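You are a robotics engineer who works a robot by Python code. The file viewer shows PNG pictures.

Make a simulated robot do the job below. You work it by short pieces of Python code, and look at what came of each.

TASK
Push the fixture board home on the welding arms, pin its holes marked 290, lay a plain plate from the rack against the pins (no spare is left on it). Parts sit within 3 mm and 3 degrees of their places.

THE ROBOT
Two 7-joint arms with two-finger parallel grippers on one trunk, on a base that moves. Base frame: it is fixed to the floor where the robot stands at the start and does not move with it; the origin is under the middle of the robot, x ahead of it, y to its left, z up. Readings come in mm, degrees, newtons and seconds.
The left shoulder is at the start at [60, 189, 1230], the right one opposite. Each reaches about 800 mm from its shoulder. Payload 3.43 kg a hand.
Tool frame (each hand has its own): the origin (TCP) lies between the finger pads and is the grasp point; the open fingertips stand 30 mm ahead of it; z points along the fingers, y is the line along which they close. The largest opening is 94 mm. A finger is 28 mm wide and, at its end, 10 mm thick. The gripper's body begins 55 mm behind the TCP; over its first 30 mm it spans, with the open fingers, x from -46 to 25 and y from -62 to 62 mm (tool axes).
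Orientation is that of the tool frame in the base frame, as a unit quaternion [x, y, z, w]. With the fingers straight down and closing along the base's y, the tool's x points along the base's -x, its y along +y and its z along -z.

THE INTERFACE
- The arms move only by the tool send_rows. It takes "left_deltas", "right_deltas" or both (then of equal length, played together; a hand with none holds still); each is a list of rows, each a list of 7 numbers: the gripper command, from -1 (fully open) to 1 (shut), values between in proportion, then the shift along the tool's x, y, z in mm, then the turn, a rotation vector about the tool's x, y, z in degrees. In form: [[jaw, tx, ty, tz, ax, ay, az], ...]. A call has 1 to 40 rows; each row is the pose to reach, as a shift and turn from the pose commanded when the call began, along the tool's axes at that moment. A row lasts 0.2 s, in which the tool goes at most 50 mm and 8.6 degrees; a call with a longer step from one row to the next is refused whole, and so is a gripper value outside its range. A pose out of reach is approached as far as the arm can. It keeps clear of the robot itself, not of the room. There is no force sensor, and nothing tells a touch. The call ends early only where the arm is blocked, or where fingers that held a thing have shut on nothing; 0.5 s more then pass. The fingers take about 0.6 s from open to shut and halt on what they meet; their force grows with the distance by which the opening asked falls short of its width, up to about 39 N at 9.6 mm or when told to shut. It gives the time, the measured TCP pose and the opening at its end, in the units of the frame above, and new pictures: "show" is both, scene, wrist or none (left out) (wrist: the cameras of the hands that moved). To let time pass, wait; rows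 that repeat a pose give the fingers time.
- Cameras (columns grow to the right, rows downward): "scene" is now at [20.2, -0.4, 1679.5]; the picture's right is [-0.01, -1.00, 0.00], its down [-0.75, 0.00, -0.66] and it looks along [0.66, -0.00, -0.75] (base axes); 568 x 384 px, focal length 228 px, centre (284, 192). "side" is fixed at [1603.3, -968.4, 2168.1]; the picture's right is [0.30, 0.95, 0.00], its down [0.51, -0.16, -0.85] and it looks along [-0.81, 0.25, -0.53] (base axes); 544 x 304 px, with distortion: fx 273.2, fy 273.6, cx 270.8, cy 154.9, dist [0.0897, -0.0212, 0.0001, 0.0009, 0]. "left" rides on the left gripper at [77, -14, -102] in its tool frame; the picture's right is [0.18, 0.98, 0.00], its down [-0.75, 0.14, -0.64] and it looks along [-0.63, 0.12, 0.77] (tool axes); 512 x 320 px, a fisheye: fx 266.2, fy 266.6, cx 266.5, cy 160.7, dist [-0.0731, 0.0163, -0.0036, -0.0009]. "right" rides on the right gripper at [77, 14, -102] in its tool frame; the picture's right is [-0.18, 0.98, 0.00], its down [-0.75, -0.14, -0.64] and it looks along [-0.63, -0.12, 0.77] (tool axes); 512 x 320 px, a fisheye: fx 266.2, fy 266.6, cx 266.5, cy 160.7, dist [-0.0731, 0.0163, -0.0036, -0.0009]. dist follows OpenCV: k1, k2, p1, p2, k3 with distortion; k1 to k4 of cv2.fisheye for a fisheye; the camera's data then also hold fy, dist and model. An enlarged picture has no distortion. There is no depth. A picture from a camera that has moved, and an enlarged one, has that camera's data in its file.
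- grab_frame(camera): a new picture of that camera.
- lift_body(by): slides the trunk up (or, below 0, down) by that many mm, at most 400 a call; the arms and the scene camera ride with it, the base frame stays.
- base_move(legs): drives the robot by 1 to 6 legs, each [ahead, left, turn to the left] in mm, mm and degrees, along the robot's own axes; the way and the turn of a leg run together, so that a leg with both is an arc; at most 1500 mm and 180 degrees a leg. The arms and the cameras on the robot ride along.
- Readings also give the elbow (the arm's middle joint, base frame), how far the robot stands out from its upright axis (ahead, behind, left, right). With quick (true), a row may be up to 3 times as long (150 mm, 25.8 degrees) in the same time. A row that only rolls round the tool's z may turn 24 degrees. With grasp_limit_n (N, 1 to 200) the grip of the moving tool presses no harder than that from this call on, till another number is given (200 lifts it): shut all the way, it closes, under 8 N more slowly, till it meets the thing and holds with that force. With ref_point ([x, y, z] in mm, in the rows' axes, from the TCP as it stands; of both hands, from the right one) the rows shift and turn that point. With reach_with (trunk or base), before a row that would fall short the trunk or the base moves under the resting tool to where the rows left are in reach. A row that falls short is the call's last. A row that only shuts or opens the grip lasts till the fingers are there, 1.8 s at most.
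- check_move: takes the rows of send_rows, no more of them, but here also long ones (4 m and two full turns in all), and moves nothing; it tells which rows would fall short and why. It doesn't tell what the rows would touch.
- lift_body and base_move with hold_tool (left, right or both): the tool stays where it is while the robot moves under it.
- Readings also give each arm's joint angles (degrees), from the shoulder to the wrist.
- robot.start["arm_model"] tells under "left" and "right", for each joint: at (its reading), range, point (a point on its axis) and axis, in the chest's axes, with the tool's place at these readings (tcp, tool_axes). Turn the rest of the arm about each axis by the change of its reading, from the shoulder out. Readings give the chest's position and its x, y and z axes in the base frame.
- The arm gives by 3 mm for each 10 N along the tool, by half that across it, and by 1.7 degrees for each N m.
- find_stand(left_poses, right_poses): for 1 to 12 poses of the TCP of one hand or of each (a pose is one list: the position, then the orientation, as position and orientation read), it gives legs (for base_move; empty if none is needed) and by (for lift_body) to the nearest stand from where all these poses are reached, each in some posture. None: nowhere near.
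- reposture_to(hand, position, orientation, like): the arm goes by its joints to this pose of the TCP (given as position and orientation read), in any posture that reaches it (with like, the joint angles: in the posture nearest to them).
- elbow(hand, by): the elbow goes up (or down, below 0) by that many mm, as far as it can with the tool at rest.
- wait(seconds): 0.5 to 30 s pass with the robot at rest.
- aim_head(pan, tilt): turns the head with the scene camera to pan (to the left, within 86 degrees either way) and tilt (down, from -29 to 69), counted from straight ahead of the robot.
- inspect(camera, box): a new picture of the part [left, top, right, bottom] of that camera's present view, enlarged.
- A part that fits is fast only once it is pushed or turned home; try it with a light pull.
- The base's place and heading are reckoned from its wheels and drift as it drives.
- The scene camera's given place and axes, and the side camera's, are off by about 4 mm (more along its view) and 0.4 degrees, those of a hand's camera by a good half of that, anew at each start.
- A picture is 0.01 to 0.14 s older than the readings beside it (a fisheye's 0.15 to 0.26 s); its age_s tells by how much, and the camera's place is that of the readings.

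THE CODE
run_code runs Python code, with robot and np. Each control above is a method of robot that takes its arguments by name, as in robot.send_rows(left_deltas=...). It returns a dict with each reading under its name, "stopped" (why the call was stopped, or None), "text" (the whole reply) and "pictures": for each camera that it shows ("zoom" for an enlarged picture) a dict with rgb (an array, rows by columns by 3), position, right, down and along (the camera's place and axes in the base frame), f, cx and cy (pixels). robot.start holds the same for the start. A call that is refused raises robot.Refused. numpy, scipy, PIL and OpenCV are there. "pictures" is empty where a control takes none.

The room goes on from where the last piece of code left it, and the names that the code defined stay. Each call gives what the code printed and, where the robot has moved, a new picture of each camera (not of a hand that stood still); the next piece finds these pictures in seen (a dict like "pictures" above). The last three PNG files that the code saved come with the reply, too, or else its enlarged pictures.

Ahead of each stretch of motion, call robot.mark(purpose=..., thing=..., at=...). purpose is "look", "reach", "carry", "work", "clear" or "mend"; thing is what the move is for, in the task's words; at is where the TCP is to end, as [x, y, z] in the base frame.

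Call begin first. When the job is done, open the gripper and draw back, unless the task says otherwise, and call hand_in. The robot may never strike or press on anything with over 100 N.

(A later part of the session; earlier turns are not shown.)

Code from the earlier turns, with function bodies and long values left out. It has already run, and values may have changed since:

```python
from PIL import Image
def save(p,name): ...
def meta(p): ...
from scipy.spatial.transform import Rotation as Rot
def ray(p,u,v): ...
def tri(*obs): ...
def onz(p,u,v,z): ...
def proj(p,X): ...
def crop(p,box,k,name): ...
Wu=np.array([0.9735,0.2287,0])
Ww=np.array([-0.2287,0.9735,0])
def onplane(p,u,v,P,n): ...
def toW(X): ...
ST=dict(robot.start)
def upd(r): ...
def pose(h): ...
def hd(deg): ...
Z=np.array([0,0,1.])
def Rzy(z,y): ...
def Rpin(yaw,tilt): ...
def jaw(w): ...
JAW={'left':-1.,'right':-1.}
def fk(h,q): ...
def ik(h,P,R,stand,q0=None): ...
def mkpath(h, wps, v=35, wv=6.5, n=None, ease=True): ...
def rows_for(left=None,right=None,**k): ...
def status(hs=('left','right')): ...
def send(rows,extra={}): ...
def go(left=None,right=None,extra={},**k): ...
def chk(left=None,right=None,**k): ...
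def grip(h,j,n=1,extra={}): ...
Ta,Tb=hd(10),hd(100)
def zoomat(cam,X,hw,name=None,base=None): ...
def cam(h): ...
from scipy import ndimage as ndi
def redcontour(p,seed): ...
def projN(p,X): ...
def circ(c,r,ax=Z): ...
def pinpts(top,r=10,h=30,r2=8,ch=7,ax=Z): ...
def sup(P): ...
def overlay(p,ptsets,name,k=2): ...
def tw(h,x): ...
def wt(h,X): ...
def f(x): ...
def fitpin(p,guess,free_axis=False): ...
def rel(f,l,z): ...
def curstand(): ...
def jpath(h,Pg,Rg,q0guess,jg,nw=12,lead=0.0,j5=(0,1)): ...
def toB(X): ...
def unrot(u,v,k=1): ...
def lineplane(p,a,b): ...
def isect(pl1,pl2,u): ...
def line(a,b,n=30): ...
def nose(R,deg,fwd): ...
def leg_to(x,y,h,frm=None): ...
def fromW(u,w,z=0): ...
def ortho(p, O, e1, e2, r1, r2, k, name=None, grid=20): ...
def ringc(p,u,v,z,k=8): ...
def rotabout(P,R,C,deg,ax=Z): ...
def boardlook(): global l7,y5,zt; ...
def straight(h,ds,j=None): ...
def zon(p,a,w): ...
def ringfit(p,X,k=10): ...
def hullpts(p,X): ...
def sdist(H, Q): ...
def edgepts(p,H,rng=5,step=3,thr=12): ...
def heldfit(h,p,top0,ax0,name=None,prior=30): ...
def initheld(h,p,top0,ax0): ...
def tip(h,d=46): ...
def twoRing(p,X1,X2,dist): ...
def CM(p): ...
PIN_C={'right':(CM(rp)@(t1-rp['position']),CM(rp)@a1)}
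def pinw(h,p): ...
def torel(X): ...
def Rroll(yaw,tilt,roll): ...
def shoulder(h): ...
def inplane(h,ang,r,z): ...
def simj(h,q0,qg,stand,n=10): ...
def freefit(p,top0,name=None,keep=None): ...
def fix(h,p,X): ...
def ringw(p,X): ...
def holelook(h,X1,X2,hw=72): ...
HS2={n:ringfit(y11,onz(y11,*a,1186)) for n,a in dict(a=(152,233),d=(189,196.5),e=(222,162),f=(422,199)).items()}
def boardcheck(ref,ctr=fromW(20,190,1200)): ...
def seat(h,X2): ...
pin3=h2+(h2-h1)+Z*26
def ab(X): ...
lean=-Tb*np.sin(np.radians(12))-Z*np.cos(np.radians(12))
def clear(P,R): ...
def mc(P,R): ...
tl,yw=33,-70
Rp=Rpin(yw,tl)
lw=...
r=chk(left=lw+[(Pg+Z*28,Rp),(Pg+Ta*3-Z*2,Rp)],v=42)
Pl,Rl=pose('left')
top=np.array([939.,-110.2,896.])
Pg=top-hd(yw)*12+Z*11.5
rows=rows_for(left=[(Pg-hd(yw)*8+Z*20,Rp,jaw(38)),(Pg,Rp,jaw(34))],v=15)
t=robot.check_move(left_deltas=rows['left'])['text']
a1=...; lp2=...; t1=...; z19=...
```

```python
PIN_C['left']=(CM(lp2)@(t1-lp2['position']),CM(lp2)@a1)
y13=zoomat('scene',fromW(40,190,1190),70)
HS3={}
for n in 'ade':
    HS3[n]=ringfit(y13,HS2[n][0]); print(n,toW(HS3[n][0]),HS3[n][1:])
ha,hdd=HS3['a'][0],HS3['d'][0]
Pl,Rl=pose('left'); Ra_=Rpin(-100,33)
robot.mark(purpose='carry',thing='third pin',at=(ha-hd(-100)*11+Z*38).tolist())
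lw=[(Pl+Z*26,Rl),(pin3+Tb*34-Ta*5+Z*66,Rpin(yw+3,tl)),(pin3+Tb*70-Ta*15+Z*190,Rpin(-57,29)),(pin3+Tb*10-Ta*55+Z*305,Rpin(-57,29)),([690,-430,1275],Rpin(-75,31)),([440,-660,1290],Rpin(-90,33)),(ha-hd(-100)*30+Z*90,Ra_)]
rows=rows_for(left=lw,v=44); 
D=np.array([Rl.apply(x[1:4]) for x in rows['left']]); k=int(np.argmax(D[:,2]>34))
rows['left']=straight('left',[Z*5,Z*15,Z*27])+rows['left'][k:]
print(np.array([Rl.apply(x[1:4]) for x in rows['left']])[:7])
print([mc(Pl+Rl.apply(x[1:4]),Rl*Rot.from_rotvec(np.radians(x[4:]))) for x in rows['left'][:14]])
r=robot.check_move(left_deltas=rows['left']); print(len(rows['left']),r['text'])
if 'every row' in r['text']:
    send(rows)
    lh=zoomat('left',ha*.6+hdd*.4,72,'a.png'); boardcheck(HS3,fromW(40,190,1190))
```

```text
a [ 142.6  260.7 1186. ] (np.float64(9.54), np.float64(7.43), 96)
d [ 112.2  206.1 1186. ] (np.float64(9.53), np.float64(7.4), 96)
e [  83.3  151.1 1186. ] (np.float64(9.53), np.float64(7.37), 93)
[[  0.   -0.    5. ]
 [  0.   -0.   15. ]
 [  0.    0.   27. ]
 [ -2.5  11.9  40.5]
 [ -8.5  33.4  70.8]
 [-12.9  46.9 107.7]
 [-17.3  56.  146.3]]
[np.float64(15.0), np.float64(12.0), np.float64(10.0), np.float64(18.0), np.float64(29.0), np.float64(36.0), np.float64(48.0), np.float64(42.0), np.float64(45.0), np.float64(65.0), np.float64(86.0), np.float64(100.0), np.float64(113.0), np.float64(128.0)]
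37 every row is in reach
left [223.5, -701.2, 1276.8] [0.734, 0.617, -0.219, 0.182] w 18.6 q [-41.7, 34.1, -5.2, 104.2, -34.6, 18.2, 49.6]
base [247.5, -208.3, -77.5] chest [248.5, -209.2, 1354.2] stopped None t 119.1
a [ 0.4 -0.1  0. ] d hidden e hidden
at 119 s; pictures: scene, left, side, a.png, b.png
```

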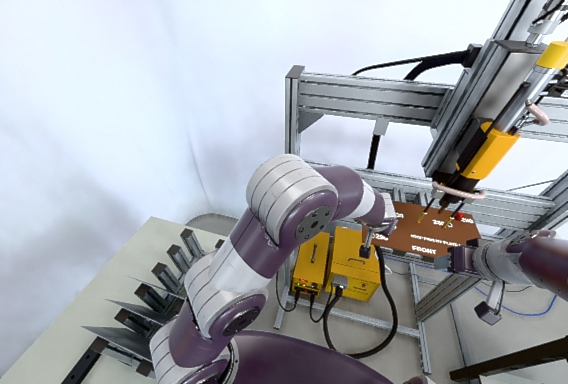

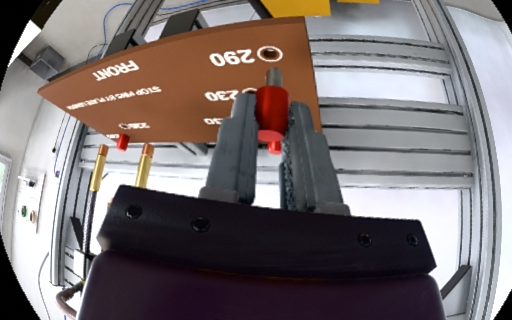

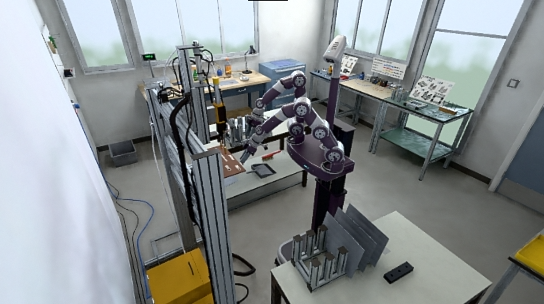

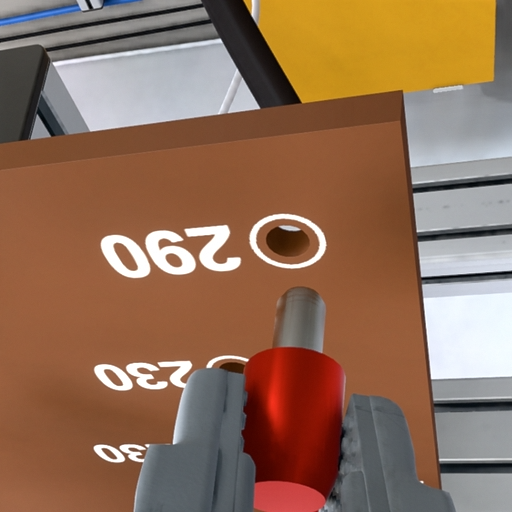

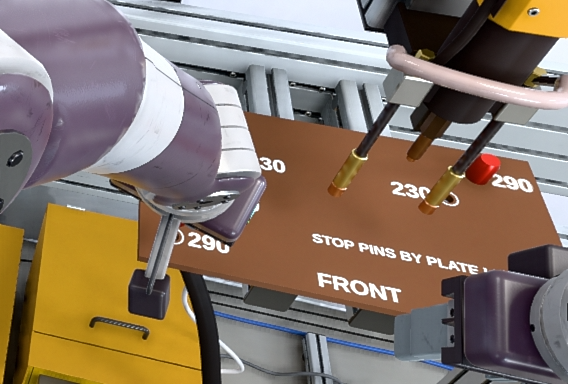

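```python
t,a=pinw('left',lh); lp3=zoomat('left',t-18*a,46); t1,a1=heldfit('left',lp3,t,a,'b.png',prior=300); print(toW(t),toW(t1),a*57.3,a1*57.3)
PIN_C['left']=(CM(lp3)@(t1-lp3['position']),CM(lp3)@a1)
ha=onz(lh,288,241,1187)
_,ha,_,d=holelook('left',ha,ha,45)
Pl,Rl=pose('left'); tp=fix('left',lp3,t1-46*a1)
axr=np.cross(a1,Z); ang=np.degrees(np.linalg.norm(axr)); P2,R2=rotabout(Pl,Rl,tp,ang*.7,axr/np.linalg.norm(axr))
if ang<3 and np.linalg.norm(d[:2])<40:
    go(left=[(P2+d*[.85,.85,0]+Z*(d[2]+17),R2),(P2+d+Z*5,R2)],v=13)
    _,ha,_,d=holelook('left',ha,ha,45)
```

```text
fit rms 0.11 [93, 87, 39] [0.07, -0.09, -0.28]
[ 153.8  278.2 1263.7] [ 153.8  278.2 1263.7] [ 0.7 -0.3 57.3] [ 0.5 -0.3 57.3]
z 1187.77 1187.77 96 96 hole [ 142.4  259.1 1187.8] tip [ 153.4  278.5 1217.7] diff [-11.03, -19.43, -29.93] axis [ 0.5 -0.3 57.3]
left [217.1, -724.9, 1253.4] [0.734, 0.617, -0.219, 0.182] w 18.6 q [-41.0, 39.5, -4.8, 99.0, -34.9, 17.4, 49.4]
base [247.5, -208.3, -77.5] chest [248.3, -209.5, 1354.2] stopped None t 120.3
z 1188.84 1188.84 91 91 hole [ 142.5  257.6 1188.8] tip [ 143.1  257.2 1195.4] diff [-0.6, 0.45, -6.53] axis [ 0.5 -0.3 57.3]
at 120 s; pictures: scene, left, side, b.png, a.png
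```

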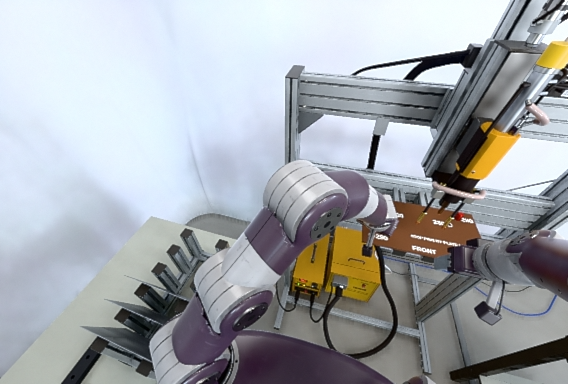

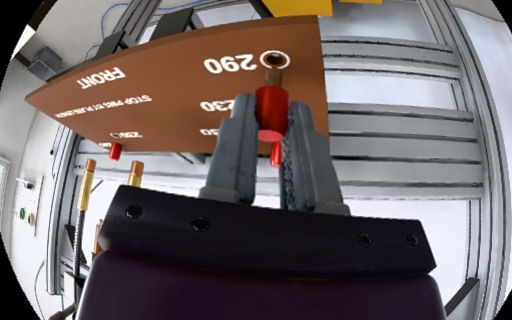

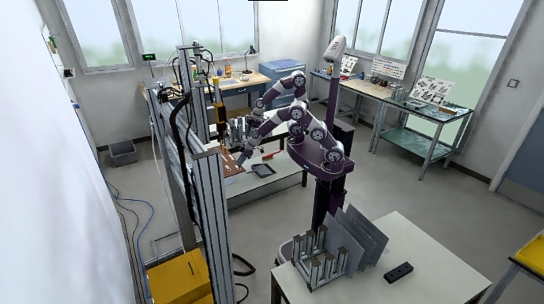

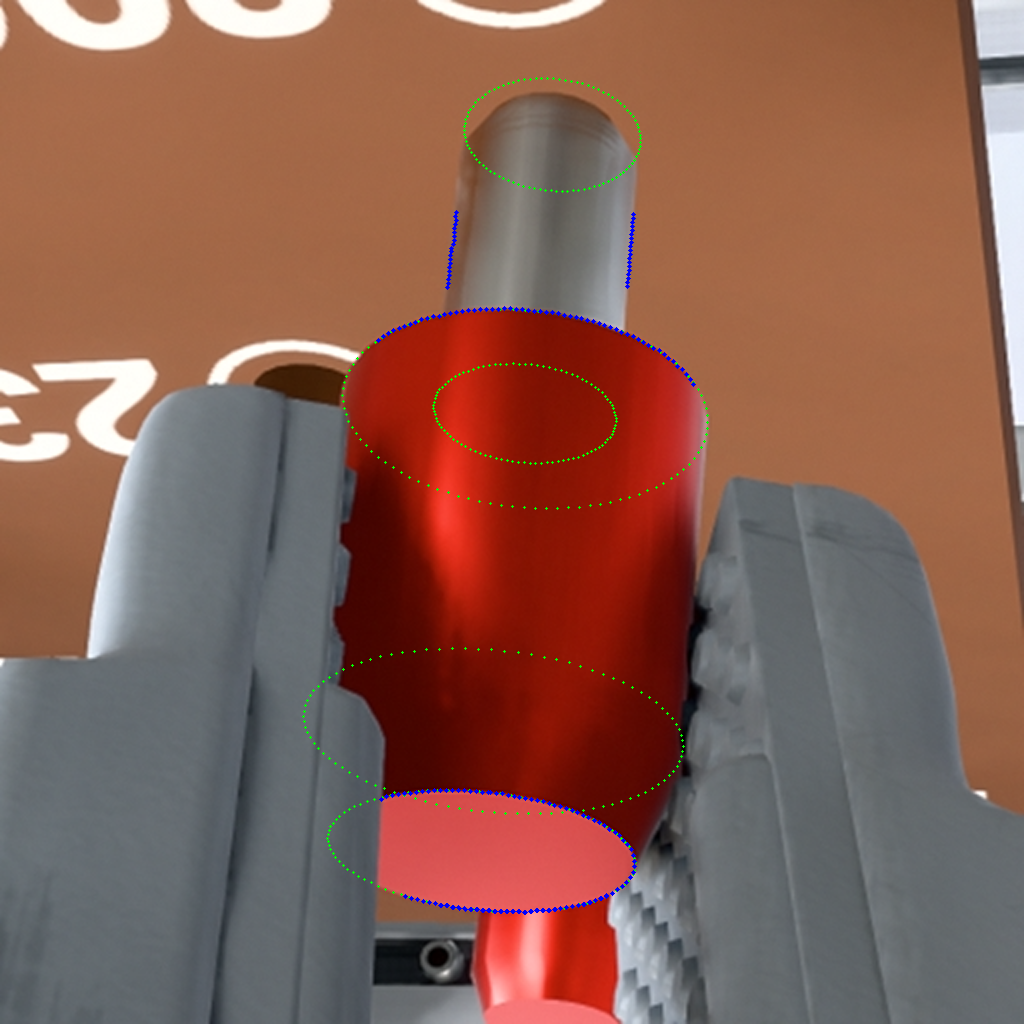

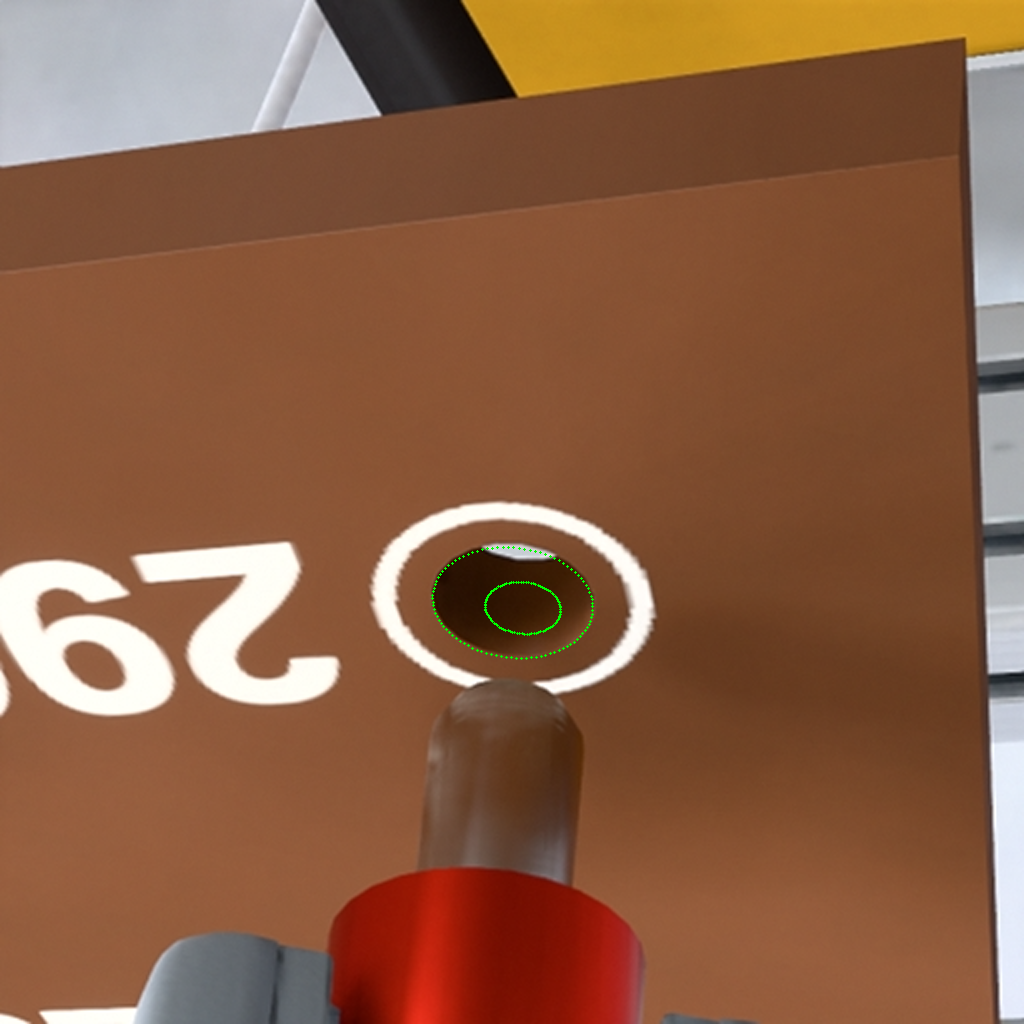

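```python
robot.mark(purpose='work',thing='third pin',at=(pose('left')[0]+d-Z*20).tolist())
dh=-0.5*Wu+0.3*Ww
send({'left':straight('left',[dh-Z*3,dh-Z*6.5,dh-Z*10,dh-Z*13.5])})
_,ha,_,d=holelook('left',ha,ha,45)
rr0=zoomat('right',fromW(60,270,1170),80,'b.png')
```

```text
left [214.9, -723.5, 1237.8] [0.734, 0.617, -0.219, 0.181] w 18.6 q [-41.1, 40.5, -3.5, 98.8, -38.8, 15.9, 53.6]
base [247.5, -208.3, -77.5] chest [248.2, -209.7, 1354.2] stopped None t 121.5
z 1188.46 1188.46 76 76 hole [ 141.3  258.3 1188.5] tip [ 141.1  258.1 1180.8] diff [0.15, 0.26, 7.64] axis [ 0.4 -0.4 57.3]
at 121 s; pictures: scene, left, side, a.png, b.png
```

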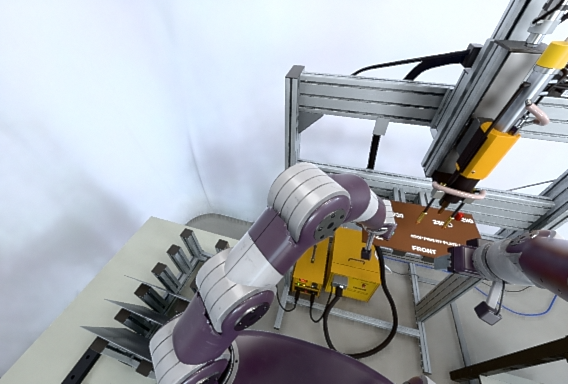

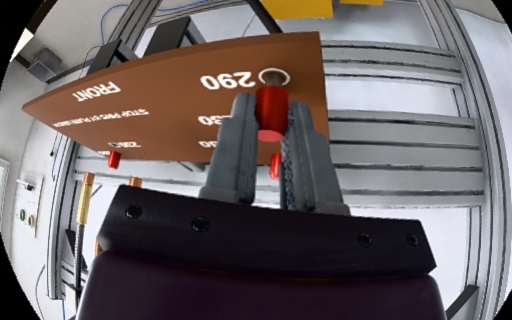

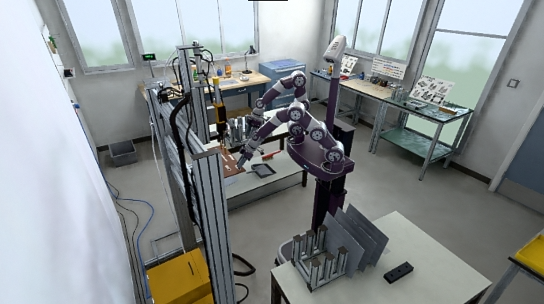

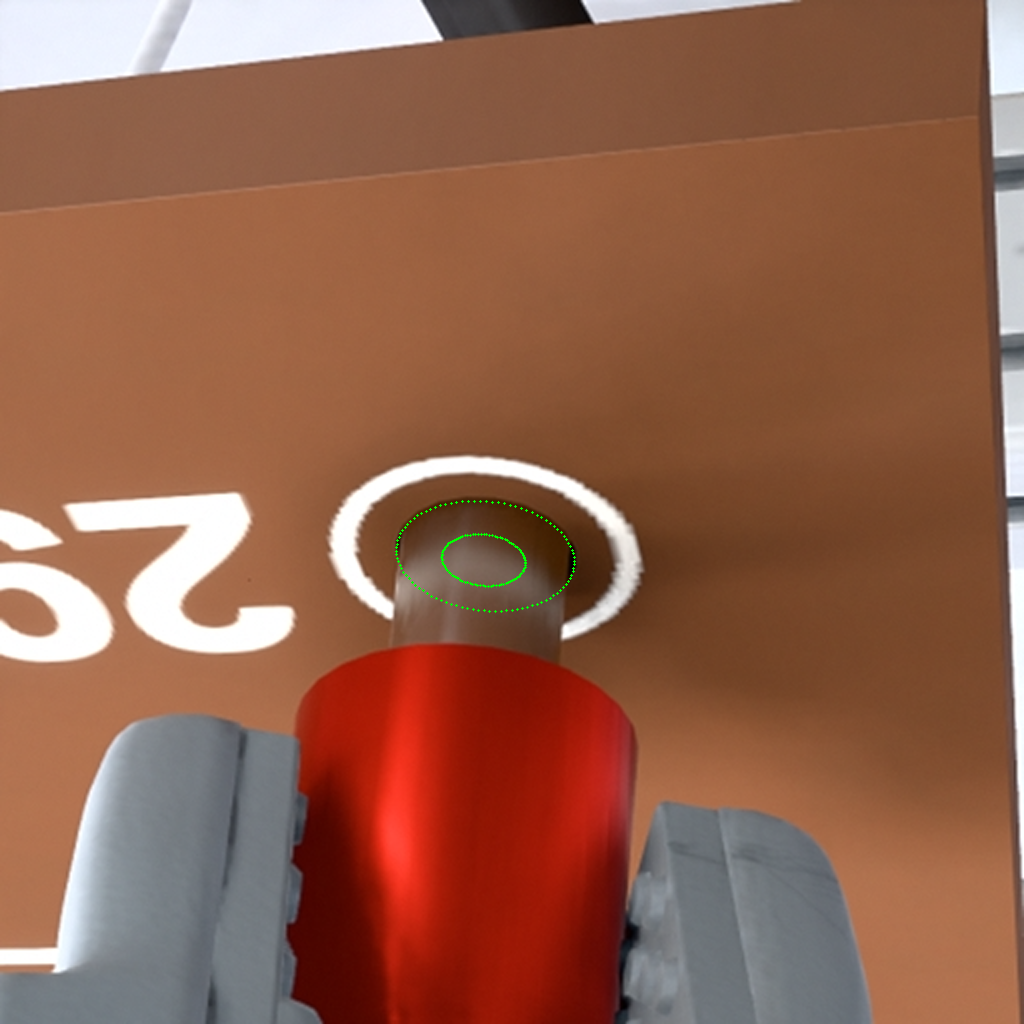

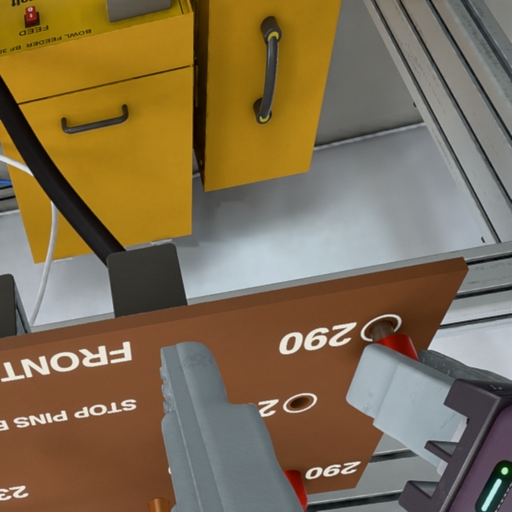

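```python
send({'left':straight('left',[-Z*4,-Z*8,-Z*11,-Z*12.8])})
t,a=pinw('left',cam('left')); zoomat('left',t-25*a,45,'a.png')
z20=zoomat('scene',[760,-300,1000],60,'b.png')
r=robot.inspect(camera='side',box=[310,198,400,285]); zs=r['pictures']['zoom']; save(zs,'c.png')
for z in(1072,1075,1078):
    A=onz(z19,78,79,z);B_=onz(z19,533,250,z); print(z,A,B_,np.linalg.norm(A-B_),(A+B_)/2,np.degrees(np.arctan2(*(A-B_)[1::-1])))
print(z19['position'])
```

```text
left [214.1, -724.1, 1226.3] [0.734, 0.617, -0.219, 0.181] w 18.6 q [-41.1, 41.3, -2.1, 98.3, -42.8, 14.6, 57.8]
base [247.5, -208.2, -77.5] chest [248.3, -209.0, 1354.2] stopped None t 122.6
1072 [ 907.3 -282.  1072. ] [ 550.6 -340.5 1072. ] 361.4614912094204 [ 729.  -311.2 1072. ] 9.32452181307833
1075 [ 904.7 -281.7 1075. ] [ 549.5 -340.  1075. ] 359.9897424667112 [ 727.1 -310.9 1075. ] 9.32452181307833
1078 [ 902.2 -281.5 1078. ] [ 548.4 -339.6 1078. ] 358.51799372400166 [ 725.3 -310.5 1078. ] 9.324521813078336
[ 275.6 -221.2 1808.8]
at 123 s; pictures: scene, left, side, a.png, b.png, c.png
```

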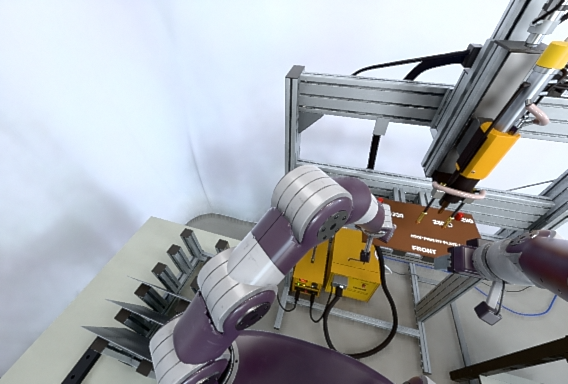

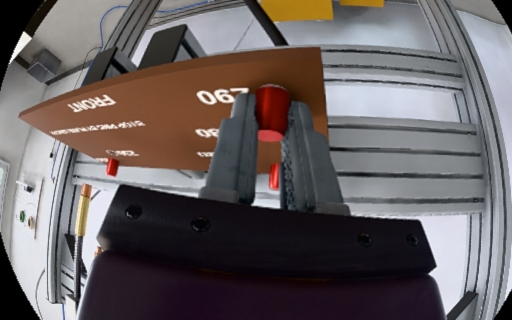

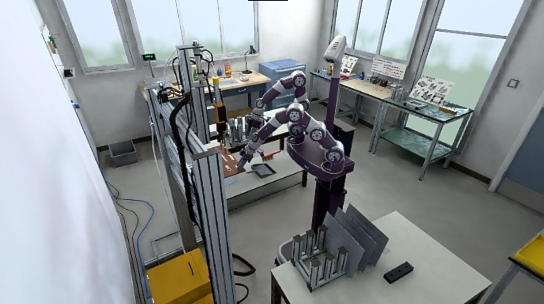

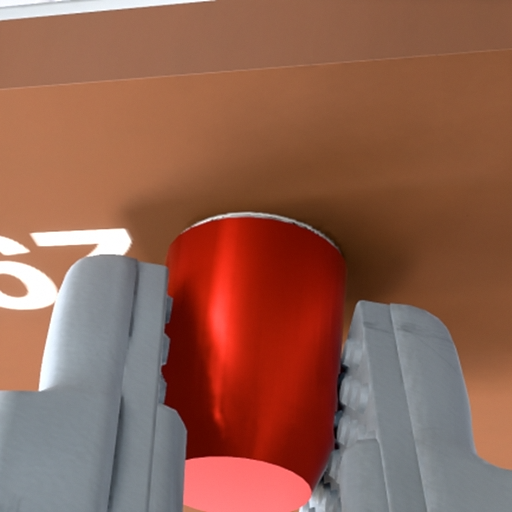

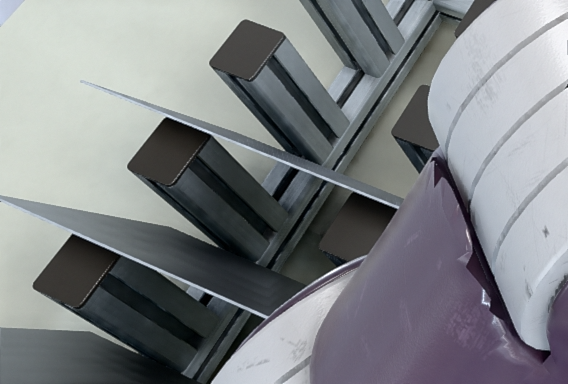

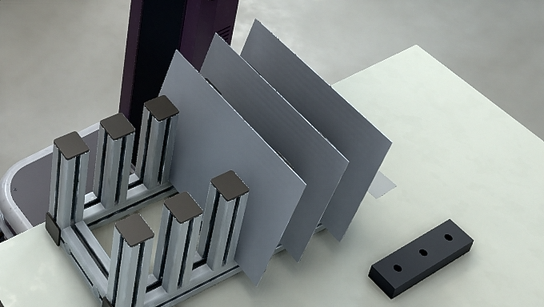

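```python
send({'left':straight('left',[-Z*1.6])})
t,a=pinw('left',cam('left')); zoomat('left',t-25*a,45,'a.png')
Pl,Rl=pose('left')
robot.mark(purpose='clear',thing='third pin',at=(Pl+Z*75+Wu*70+Ww*25).tolist())
JAW['left']=jaw(40)
rows=rows_for(left=[(Pl+Z*36,Rl),(Pl+Z*75+Wu*70+Ww*25,Rl)],v=30)
print(np.array([Rl.apply(x[1:4]) for x in rows['left']]))
rows['left']=[[jaw(40),0,0,0,0,0,0]]+rows['left']
send(rows)
y14=boardcheck(HS3,fromW(40,190,1190))
A=onz(z19,78,79,1075); B_=onz(z19,432,219,1075); print(np.linalg.norm(A-B_),np.degrees(np.arctan2(*(A-B_)[1::-1])))
E=A-145*Ta; Rpl=Rzy(lean,Tb)
Pg=E-lean*80
qg,e,_=ik('left',Pg,Rpl,curstand(),[70,20,15,110,-135,-22,140]); print(E,qg,e)
simj('left',ST['left_joint angles'],qg,curstand())
for s_ in(3,170): print(ik('left',E-lean*s_,Rpl,curstand(),qg)[:2])
```

```text
left [214.0, -724.0, 1226.2] [0.735, 0.616, -0.217, 0.183] w 18.6 q [-41.2, 41.3, -2.1, 98.2, -43.2, 14.8, 58.0]
base [247.5, -208.3, -77.6] chest [248.0, -208.8, 1354.3] stopped None t 123.3
[[ 0.  -0.  16.1]
 [ 0.5  0.3 40.2]
 [17.7 11.4 61.4]
 [45.4 29.3 72.5]
 [62.4 40.3 75. ]]
left [276.4, -683.9, 1298.8] [0.735, 0.616, -0.217, 0.183] w 40.6 q [-35.8, 25.2, -3.9, 112.4, -27.8, 15.7, 38.1]
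base [247.5, -208.3, -77.5] chest [248.3, -209.6, 1354.2] stopped None t 125.3
a hidden d [ 0.1 -0.1  0. ] e [ 0.1 -0.1  0. ] 
289.07042997723397 8.59030935518552
[ 761.9 -306.9 1075. ] [  74.    22.8   17.   122.4 -141.4  -18.9  156.8] 0.0018452982580744186
0.0 tip W [ 204.9  277.6 1275.3] ab [ 146.1 -736.7] cam z 1337
0.1 tip W [ 291.5  231.6 1265.5] ab [ 235.1 -777.7] cam z 1323
0.2 tip W [ 380.5  206.5 1254.5] ab [ 325.5 -797.8] cam z 1309
0.3 tip W [ 467.9  201.6 1241.6] ab [ 412.9 -797.7] cam z 1297
0.4 tip W [ 549.8  215.8 1226.5] ab [ 493.9 -779. ] cam z 1285
0.5 tip W [ 622.7  247.2 1209.5] ab [ 565.  -743.5] cam z 1275
0.6 tip W [ 683.8  293.6 1191.1] ab [ 623.4 -693.8] cam z 1266
0.7 tip W [ 730.4  351.9 1172.3] ab [ 666.6 -633. ] cam z 1259
0.8 tip W [ 760.7  418.6 1154.1] ab [ 693.2 -564.7] cam z 1255
0.9 tip W [ 773.8  489.9 1137.6] ab [ 702.2 -492.7] cam z 1253
1.0 tip W [ 769.6  561.7 1123.9] ab [ 693.9 -421.3] cam z 1253
(array([  71.1,   24.5,   39.7,  104.8, -123.2,  -13.7,  140.7]), np.float64(0.004628370275556152))
(array([  77.4,   13.5,    5.9,  126.8, -158.4,  -33.6,  172. ]), np.float64(0.005212218586562489))
at 125 s; pictures: scene, left, side, a.png, b.png
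```

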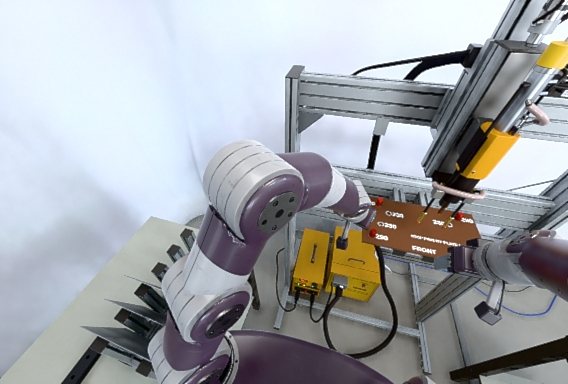

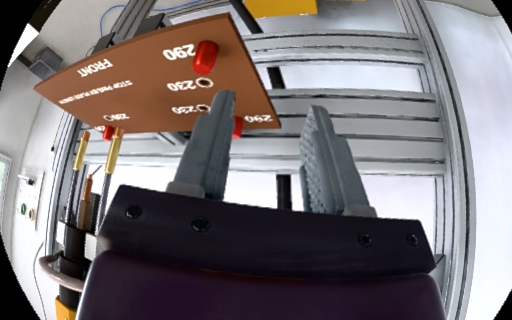

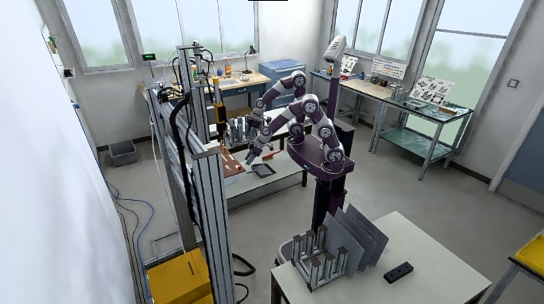

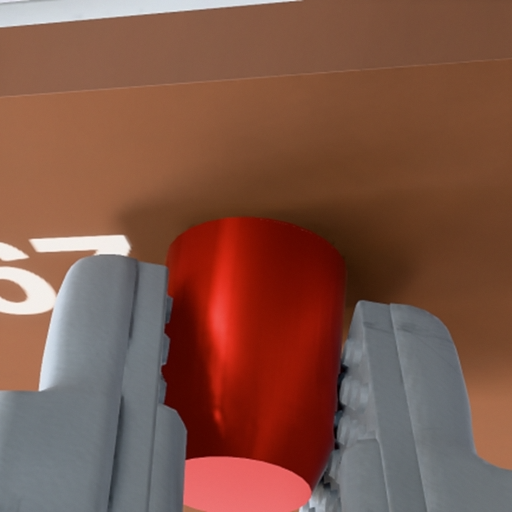

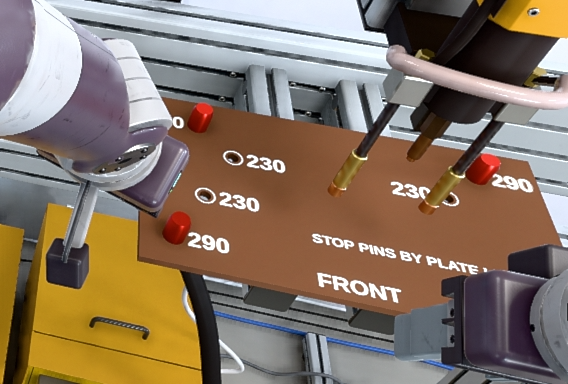

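```python
Rpl=Rzy(lean,-Tb)
qg,e,_=ik('left',Pg,Rpl,curstand(),[74,23,17,122,-141,-19,-23]); print(E,qg,e)
simj('left',ST['left_joint angles'],qg,curstand(),5)
robot.mark(purpose='reach',thing='plain plate',at=(E-lean*3.5).tolist())
r=upd(robot.reposture_to(hand='left',position=Pg.tolist(),orientation=Rpl.as_quat().tolist(),like=qg.tolist())); status()
lq=zoomat('left',E-Ta*40+lean*30,100); Image.fromarray(lq['rgb']).resize((1024,1024),Image.BICUBIC).save('a.png')
r=robot.inspect(camera='side',box=[310,180,400,285]); zs=r['pictures']['zoom']; Image.fromarray(zs['rgb']).resize((1088,614),Image.BICUBIC).save('b.png')
z20=zoomat('scene',E,60,'c.png')
```

```text
[ 761.9 -306.9 1075. ] [  74.    22.8   17.   122.3 -141.5  -18.9  -23.2] 2.228821319566333e-05
0.0 tip W [ 204.9  277.6 1275.3] ab [ 146.1 -736.7] cam z 1337
0.2 tip W [ 380.4  206.4 1254.5] ab [ 325.4 -797.8] cam z 1318
0.4 tip W [ 549.7  215.7 1226.5] ab [ 493.8 -779.1] cam z 1312
0.6 tip W [ 683.7  293.5 1191.1] ab [ 623.3 -693.9] cam z 1303
0.8 tip W [ 760.7  418.5 1154.1] ab [ 693.1 -564.7] cam z 1283
1.0 tip W [ 769.6  561.7 1123.9] ab [ 693.9 -421.3] cam z 1253
left [758.1, -291.1, 1152.8] [0.991, 0.089, 0.009, 0.102] w 40.6 q [73.0, 26.5, 9.2, 126.9, -140.9, -18.3, -22.6]
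right [43.5, -615.6, 1336.5] [0.61, 0.762, -0.134, 0.171] w 43.6 q [26.2, -11.6, 10.0, 130.8, 22.3, 30.0, -43.6]
base [247.5, -208.3, -77.5] chest [248.6, -208.1, 1351.0] stopped None t 129.0
at 129 s; pictures: scene, left, side, a.png, b.png, c.png
```

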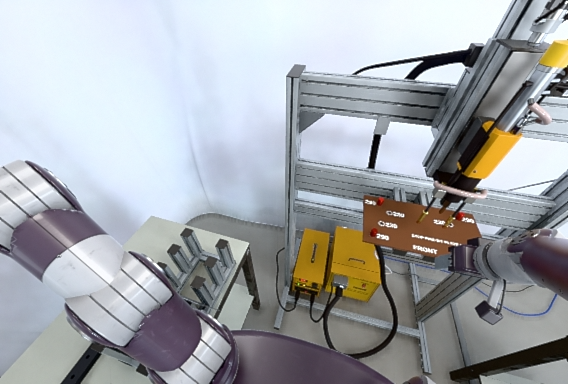

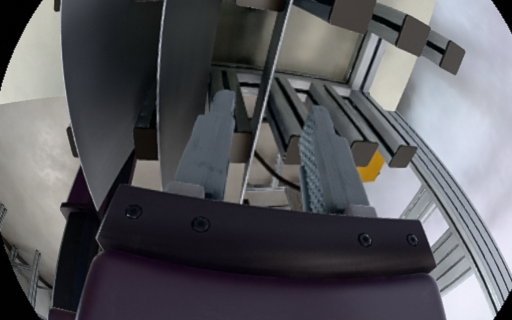

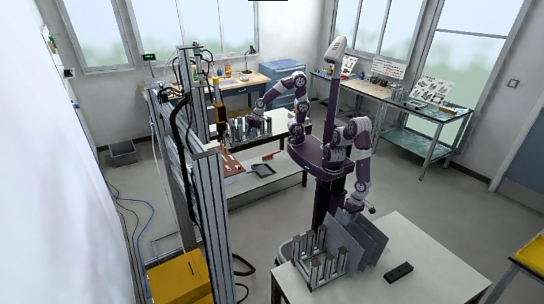

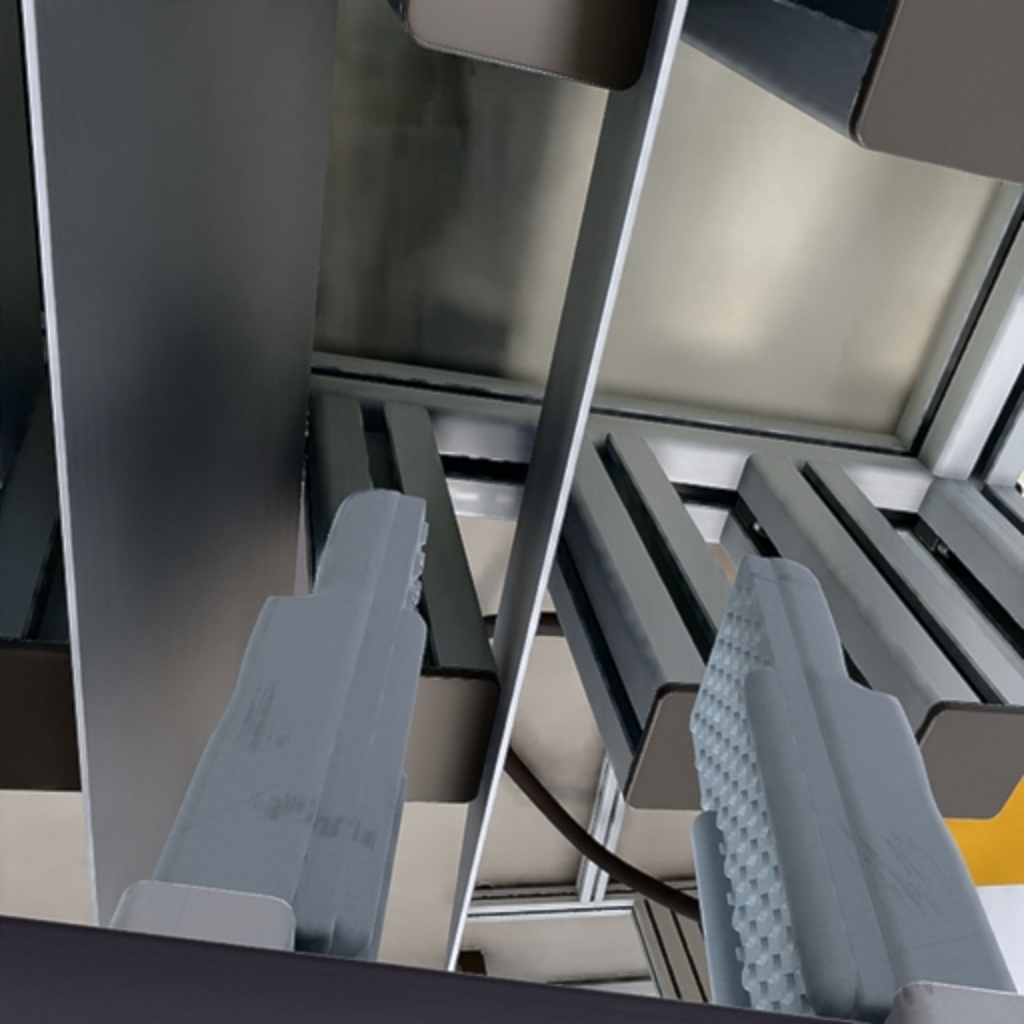

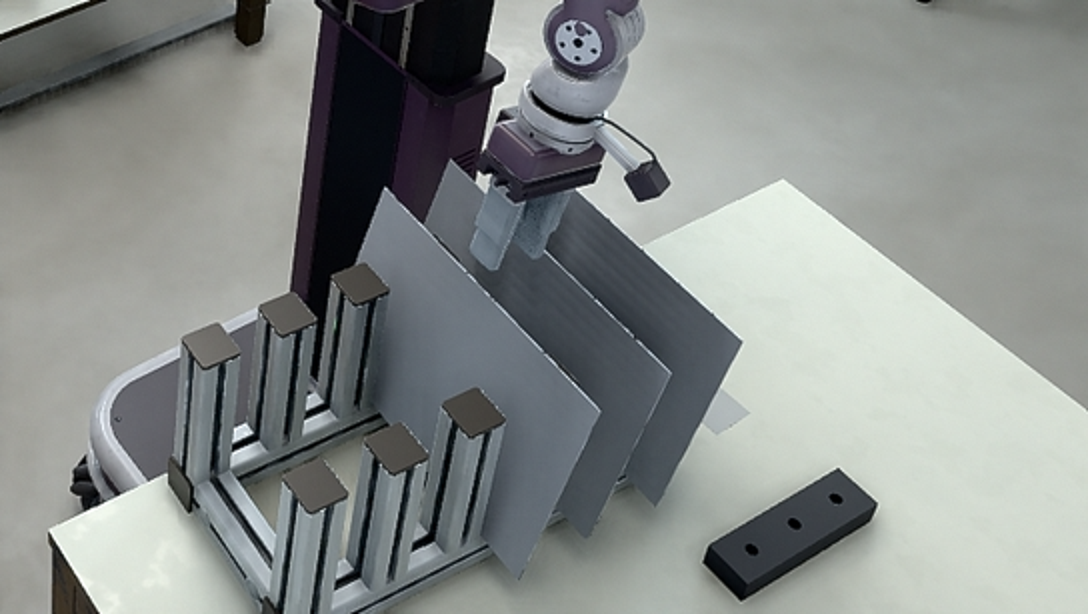

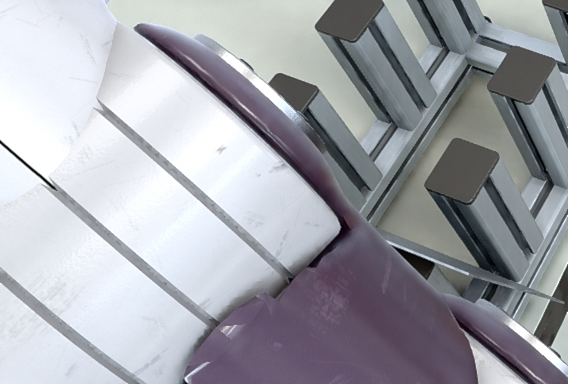

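```python
def abE(X): d=np.array(X)-E; return np.array([d@Ta,d@Tb,X[2]])
lf=cam('left'); print('cam',abE(lq['position']),wt('left',lq['position']))
for z in(1072,1075,1078):
    print(z,'p3',[abE(onz(lq,a[0]/2,a[1]/2,z)) for a in[(678,5),(569,480),(452,965)]],'p2',[abE(onz(lq,a[0]/2,a[1]/2,z)) for a in[(28,5),(62,480),(94,915)]],'p1',[abE(onz(lf,*a,z)) for a in[(62,30),(66,100),(84,180)]])
print('thick',abE(onz(lq,671/2,5/2,1075))-abE(onz(lq,686/2,5/2,1075)))
print('bottom',[abE(onz(lq,a[0]/2,a[1]/2,880)) for a in[(607,95),(547,385),(495,625)]])
print('posts',[abE(onz(lq,a[0]/2,a[1]/2,1027)) for a in[(520,68),(460,673),(440,801),(960,172),(990,705),(980,818)]])
# plate middle and fingertips in the side camera
sA=(385/2,186/2); sB=(601/2,411/2)
print('side corners',abE(onz(zs,*sA,1075)),abE(onz(zs,*sB,1075)),'tips proj',[proj(zs,tw('left',x))*2 for x in([14,30,29],[-14,30,29],[14,-21,30])])
print('near corner scene',abE(onz(z19,432,219,1075)))
Pl,Rl=pose('left')
Rh=Rzy(-Tb,Z)
def Rlean(deg): t=np.radians(deg); return Rzy(-Tb*np.sin(t)-Z*np.cos(t),-Tb*np.cos(t)+Z*np.sin(t))
r=chk(left=[(E-lean*3.5,Rpl),(E-lean*170,Rpl),(E-lean*200-Tb*30,Rlean(40)),(fromW(745,430,1270),Rh)])
```

```text
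cam [  76.9   52.4 1249.3] [  78.1  -15.4 -101.8]
1072 p3 [array([  66.5,   -4.1, 1072. ]), array([  -3.9,   -2.8, 1072. ]), array([-136.4,    1.1, 1072. ])] p2 [array([  52.1,   79.3, 1072. ]), array([ -11.9,   81.1, 1072. ]), array([-115.2,   83.8, 1072. ])] p1 [array([  44.1,  160.9, 1072. ]), array([ -15.3,  164.6, 1072. ]), array([-105.5,  169.1, 1072. ])]
1075 p3 [array([  66.7,   -3.2, 1075. ]), array([  -2.6,   -1.9, 1075. ]), array([-132.8,    1.9, 1075. ])] p2 [array([  52.5,   78.9, 1075. ]), array([ -10.4,   80.6, 1075. ]), array([-111.9,   83.3, 1075. ])] p1 [array([  44.7,  159.1, 1075. ]), array([ -13.7,  162.7, 1075. ]), array([-102.4,  167.1, 1075. ])]
1078 p3 [array([  66.8,   -2.2, 1078. ]), array([  -1.2,   -1. , 1078. ]), array([-129.2,    2.8, 1078. ])] p2 [array([  52.9,   78.4, 1078. ]), array([  -8.9,   80.1, 1078. ]), array([-108.7,   82.8, 1078. ])] p1 [array([  45.2,  157.2, 1078. ]), array([ -12.1,  160.8, 1078. ]), array([ -99.3,  165.1, 1078. ])]
thick [-0.4  2.1  0. ]
bottom [array([ 30.2, -49.6, 880. ]), array([-57.4, -47.7, 880. ]), array([-156.1,  -44.7,  880. ])]
posts [array([  50.3,    7.3, 1027. ]), array([ -77.9,    0.7, 1027. ]), array([-120.7,    0.4, 1027. ]), array([  47.5,  -83.2, 1027. ]), array([ -81.6, -156.7, 1027. ]), array([-126.3, -176. , 1027. ])]
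side corners [-157.6   11.2 1075. ] [ 133.6    7.8 1075. ] tips proj [array([487.2, 275.4]), array([465.6, 253.7]), array([530.4, 264.6])]
near corner scene [-144.     7.1 1075. ]
23 rows: every row is in reach
at 129 s; pictures: scene, side
```

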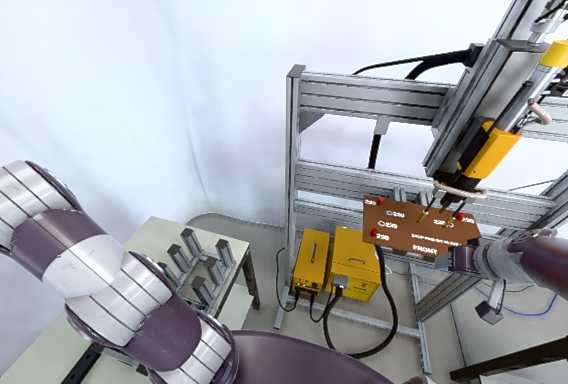

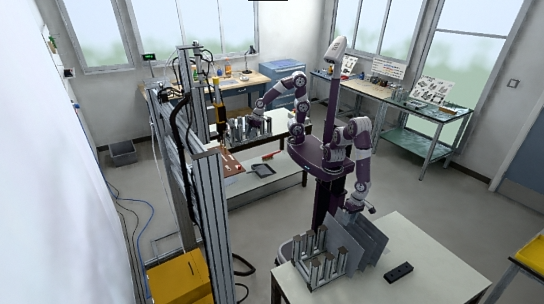

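```python
Pa,Pb=hd(8.6),hd(98.6)
def Rlean(deg,yaw=8.6): t=np.radians(deg); b=hd(yaw+90); return Rzy(-b*np.sin(t)-Z*np.cos(t),-b*np.cos(t)+Z*np.sin(t))
Rpl=Rlean(13.4); ln=Rpl.apply([0,0,1])
E2=E-Ta*5-Tb*1.0+Z*4.5
go(left=[(E2-ln*40,Rpl,jaw(30)),(E2-ln*5,Rpl,jaw(22))],v=18)
lq2=zoomat('left',E2-Ta*15+ln*10,95); Image.fromarray(lq2['rgb']).resize((1024,1024),Image.BICUBIC).save('a.png'); lf2=cam('left')
zs2=zoomat('side',E2+[-10,8,0],45); Image.fromarray(zs2['rgb']).resize((1088,614),Image.BICUBIC).save('b.png')
print(wt('left',lq2['position']))
```

```text
left [758.0, -307.8, 1084.9] [0.99, 0.072, 0.01, 0.119] w 23.7 q [71.0, 28.3, 29.5, 113.1, -112.1, -14.2, -52.1]
base [247.5, -208.3, -77.5] chest [248.8, -208.2, 1351.0] stopped None t 130.4
[  77.1  -15.1 -101.2]
at 130 s; pictures: scene, left, side, a.png, b.png
```

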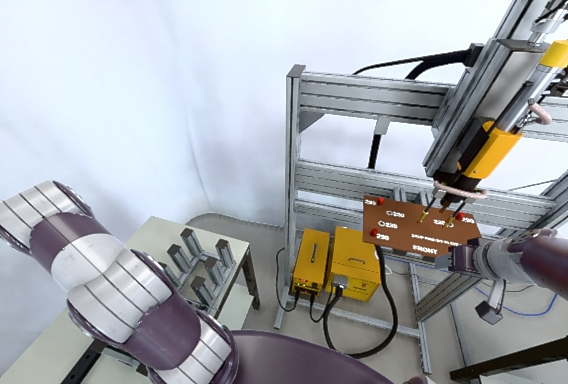

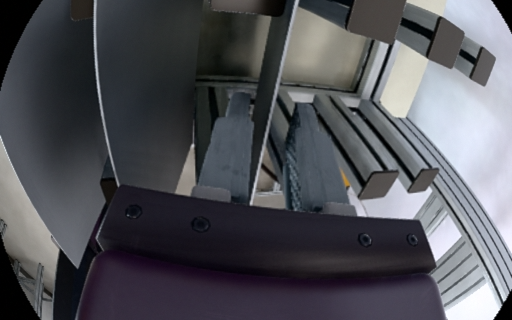

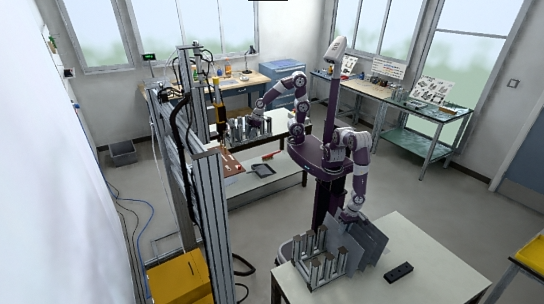

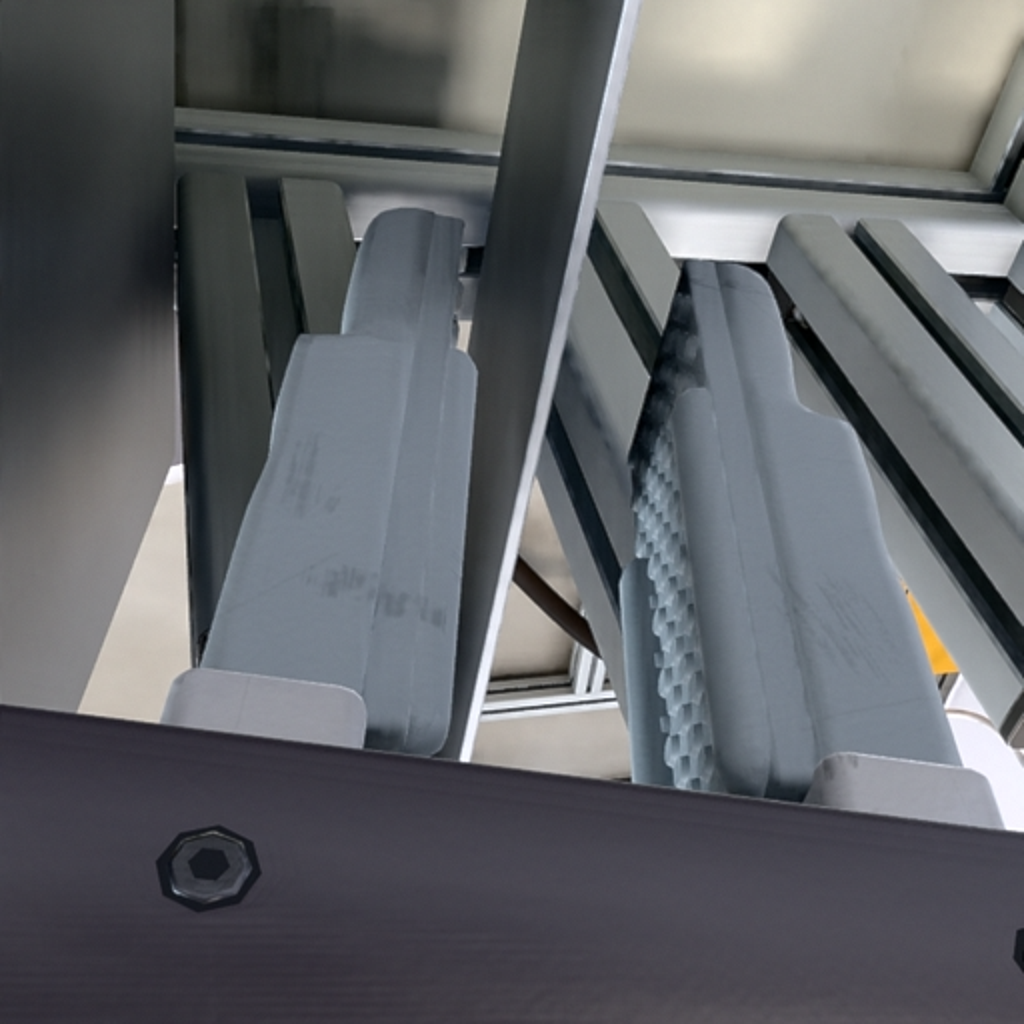

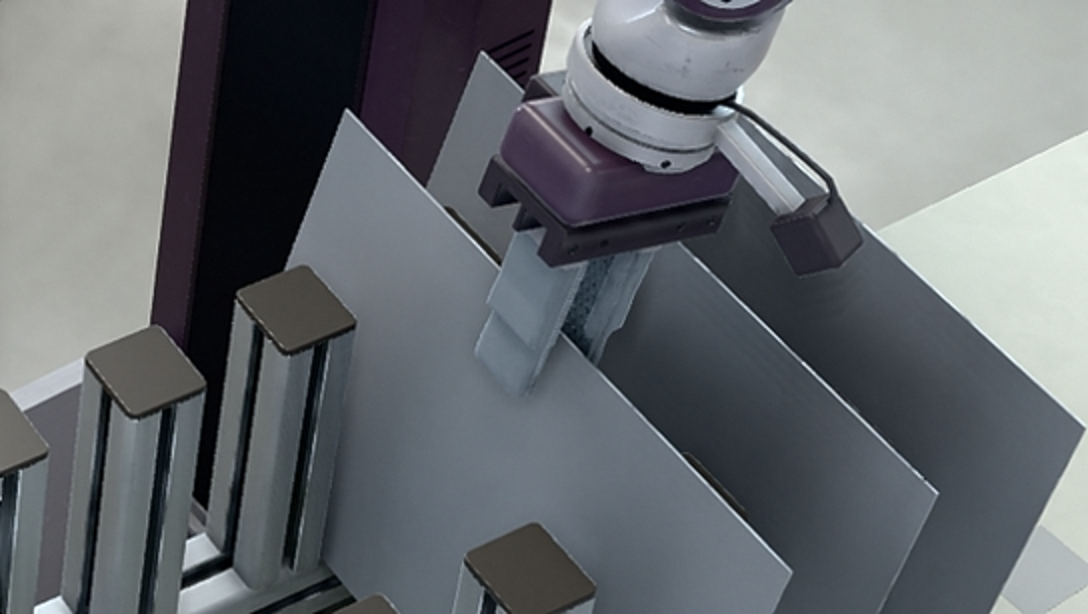

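```python
r=robot.inspect(camera='left',box=[50,40,170,160]); lq3=r['pictures']['zoom']; save(lq3,'a.png')
def brightline(p,vs,u0,u1):
    g=ndi.gaussian_filter(np.asarray(p['rgb']).astype(float).mean(2),1.5); out=[]
    for v,a,b in zip(vs,u0,u1):
        row=g[v,a:b]; rr=row-ndi.median_filter(row,25); i=rr.argmax(); w_=np.clip(rr-rr[i]/2,0,None)*(abs(np.arange(len(rr))-i)<10); out.append((a+.5+(w_*np.arange(len(rr))).sum()/w_.sum(),v+.5))
    return out
e2=brightline(lq3,[80,250,400],[120]*3,[400]*3); print(e2)
e3=[(631/2,3/2),(555/2,345/2),(468/2,750/2)]
for z in(1076,1078,1080,1082):
    A=[onz(lq2,*a,z) for a in e3]; B_=[onz(lq3,*a,z) for a in e2]
    print(z,'spacing',round((np.mean(B_,0)-np.mean(A,0))@Pb,2),[wt('left',fix('left',lq2,x)) for x in A])
print('bottom',[wt('left',fix('left',lq2,onz(lq2,a[0]/2,a[1]/2,885))) for a in[(526,3),(472,330)]])
print('side',[proj(zs2,tw('left',x))*2 for x in([14,13,30],[-14,21,29],[14,21,29],[145,0,5],[-145,0,5])])
```

```text
[(np.float64(228.93479770420518), 80.5), (np.float64(285.1438446139618), 250.5), (np.float64(334.888124457457), 400.5)]
1076 spacing 81.18 [array([45.6, -0.6,  8. ]), array([12.4, -0.5,  8. ]), array([-49.3,   0. ,   7.9])]
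1078 spacing 79.61 [array([46.3, -0.8,  5.9]), array([13.6, -0.8,  5.8]), array([-46.8,  -0.2,   5.8])]
1080 spacing 78.05 [array([46.9, -1.1,  3.8]), array([14.9, -1. ,  3.7]), array([-44.4,  -0.5,   3.7])]
1082 spacing 76.49 [array([47.5, -1.4,  1.7]), array([16.1, -1.3,  1.6]), array([-42. ,  -0.8,   1.6])]
bottom [array([-14.8,  -0.5, 204.5]), array([-102.6,    0.2,  204.4])]
side [array([525.5, 406.7]), array([470.8, 362. ]), array([512., 408.]), array([782.7, 588. ]), array([344.9, 116.6])]
at 130 s; pictures: a.png
```

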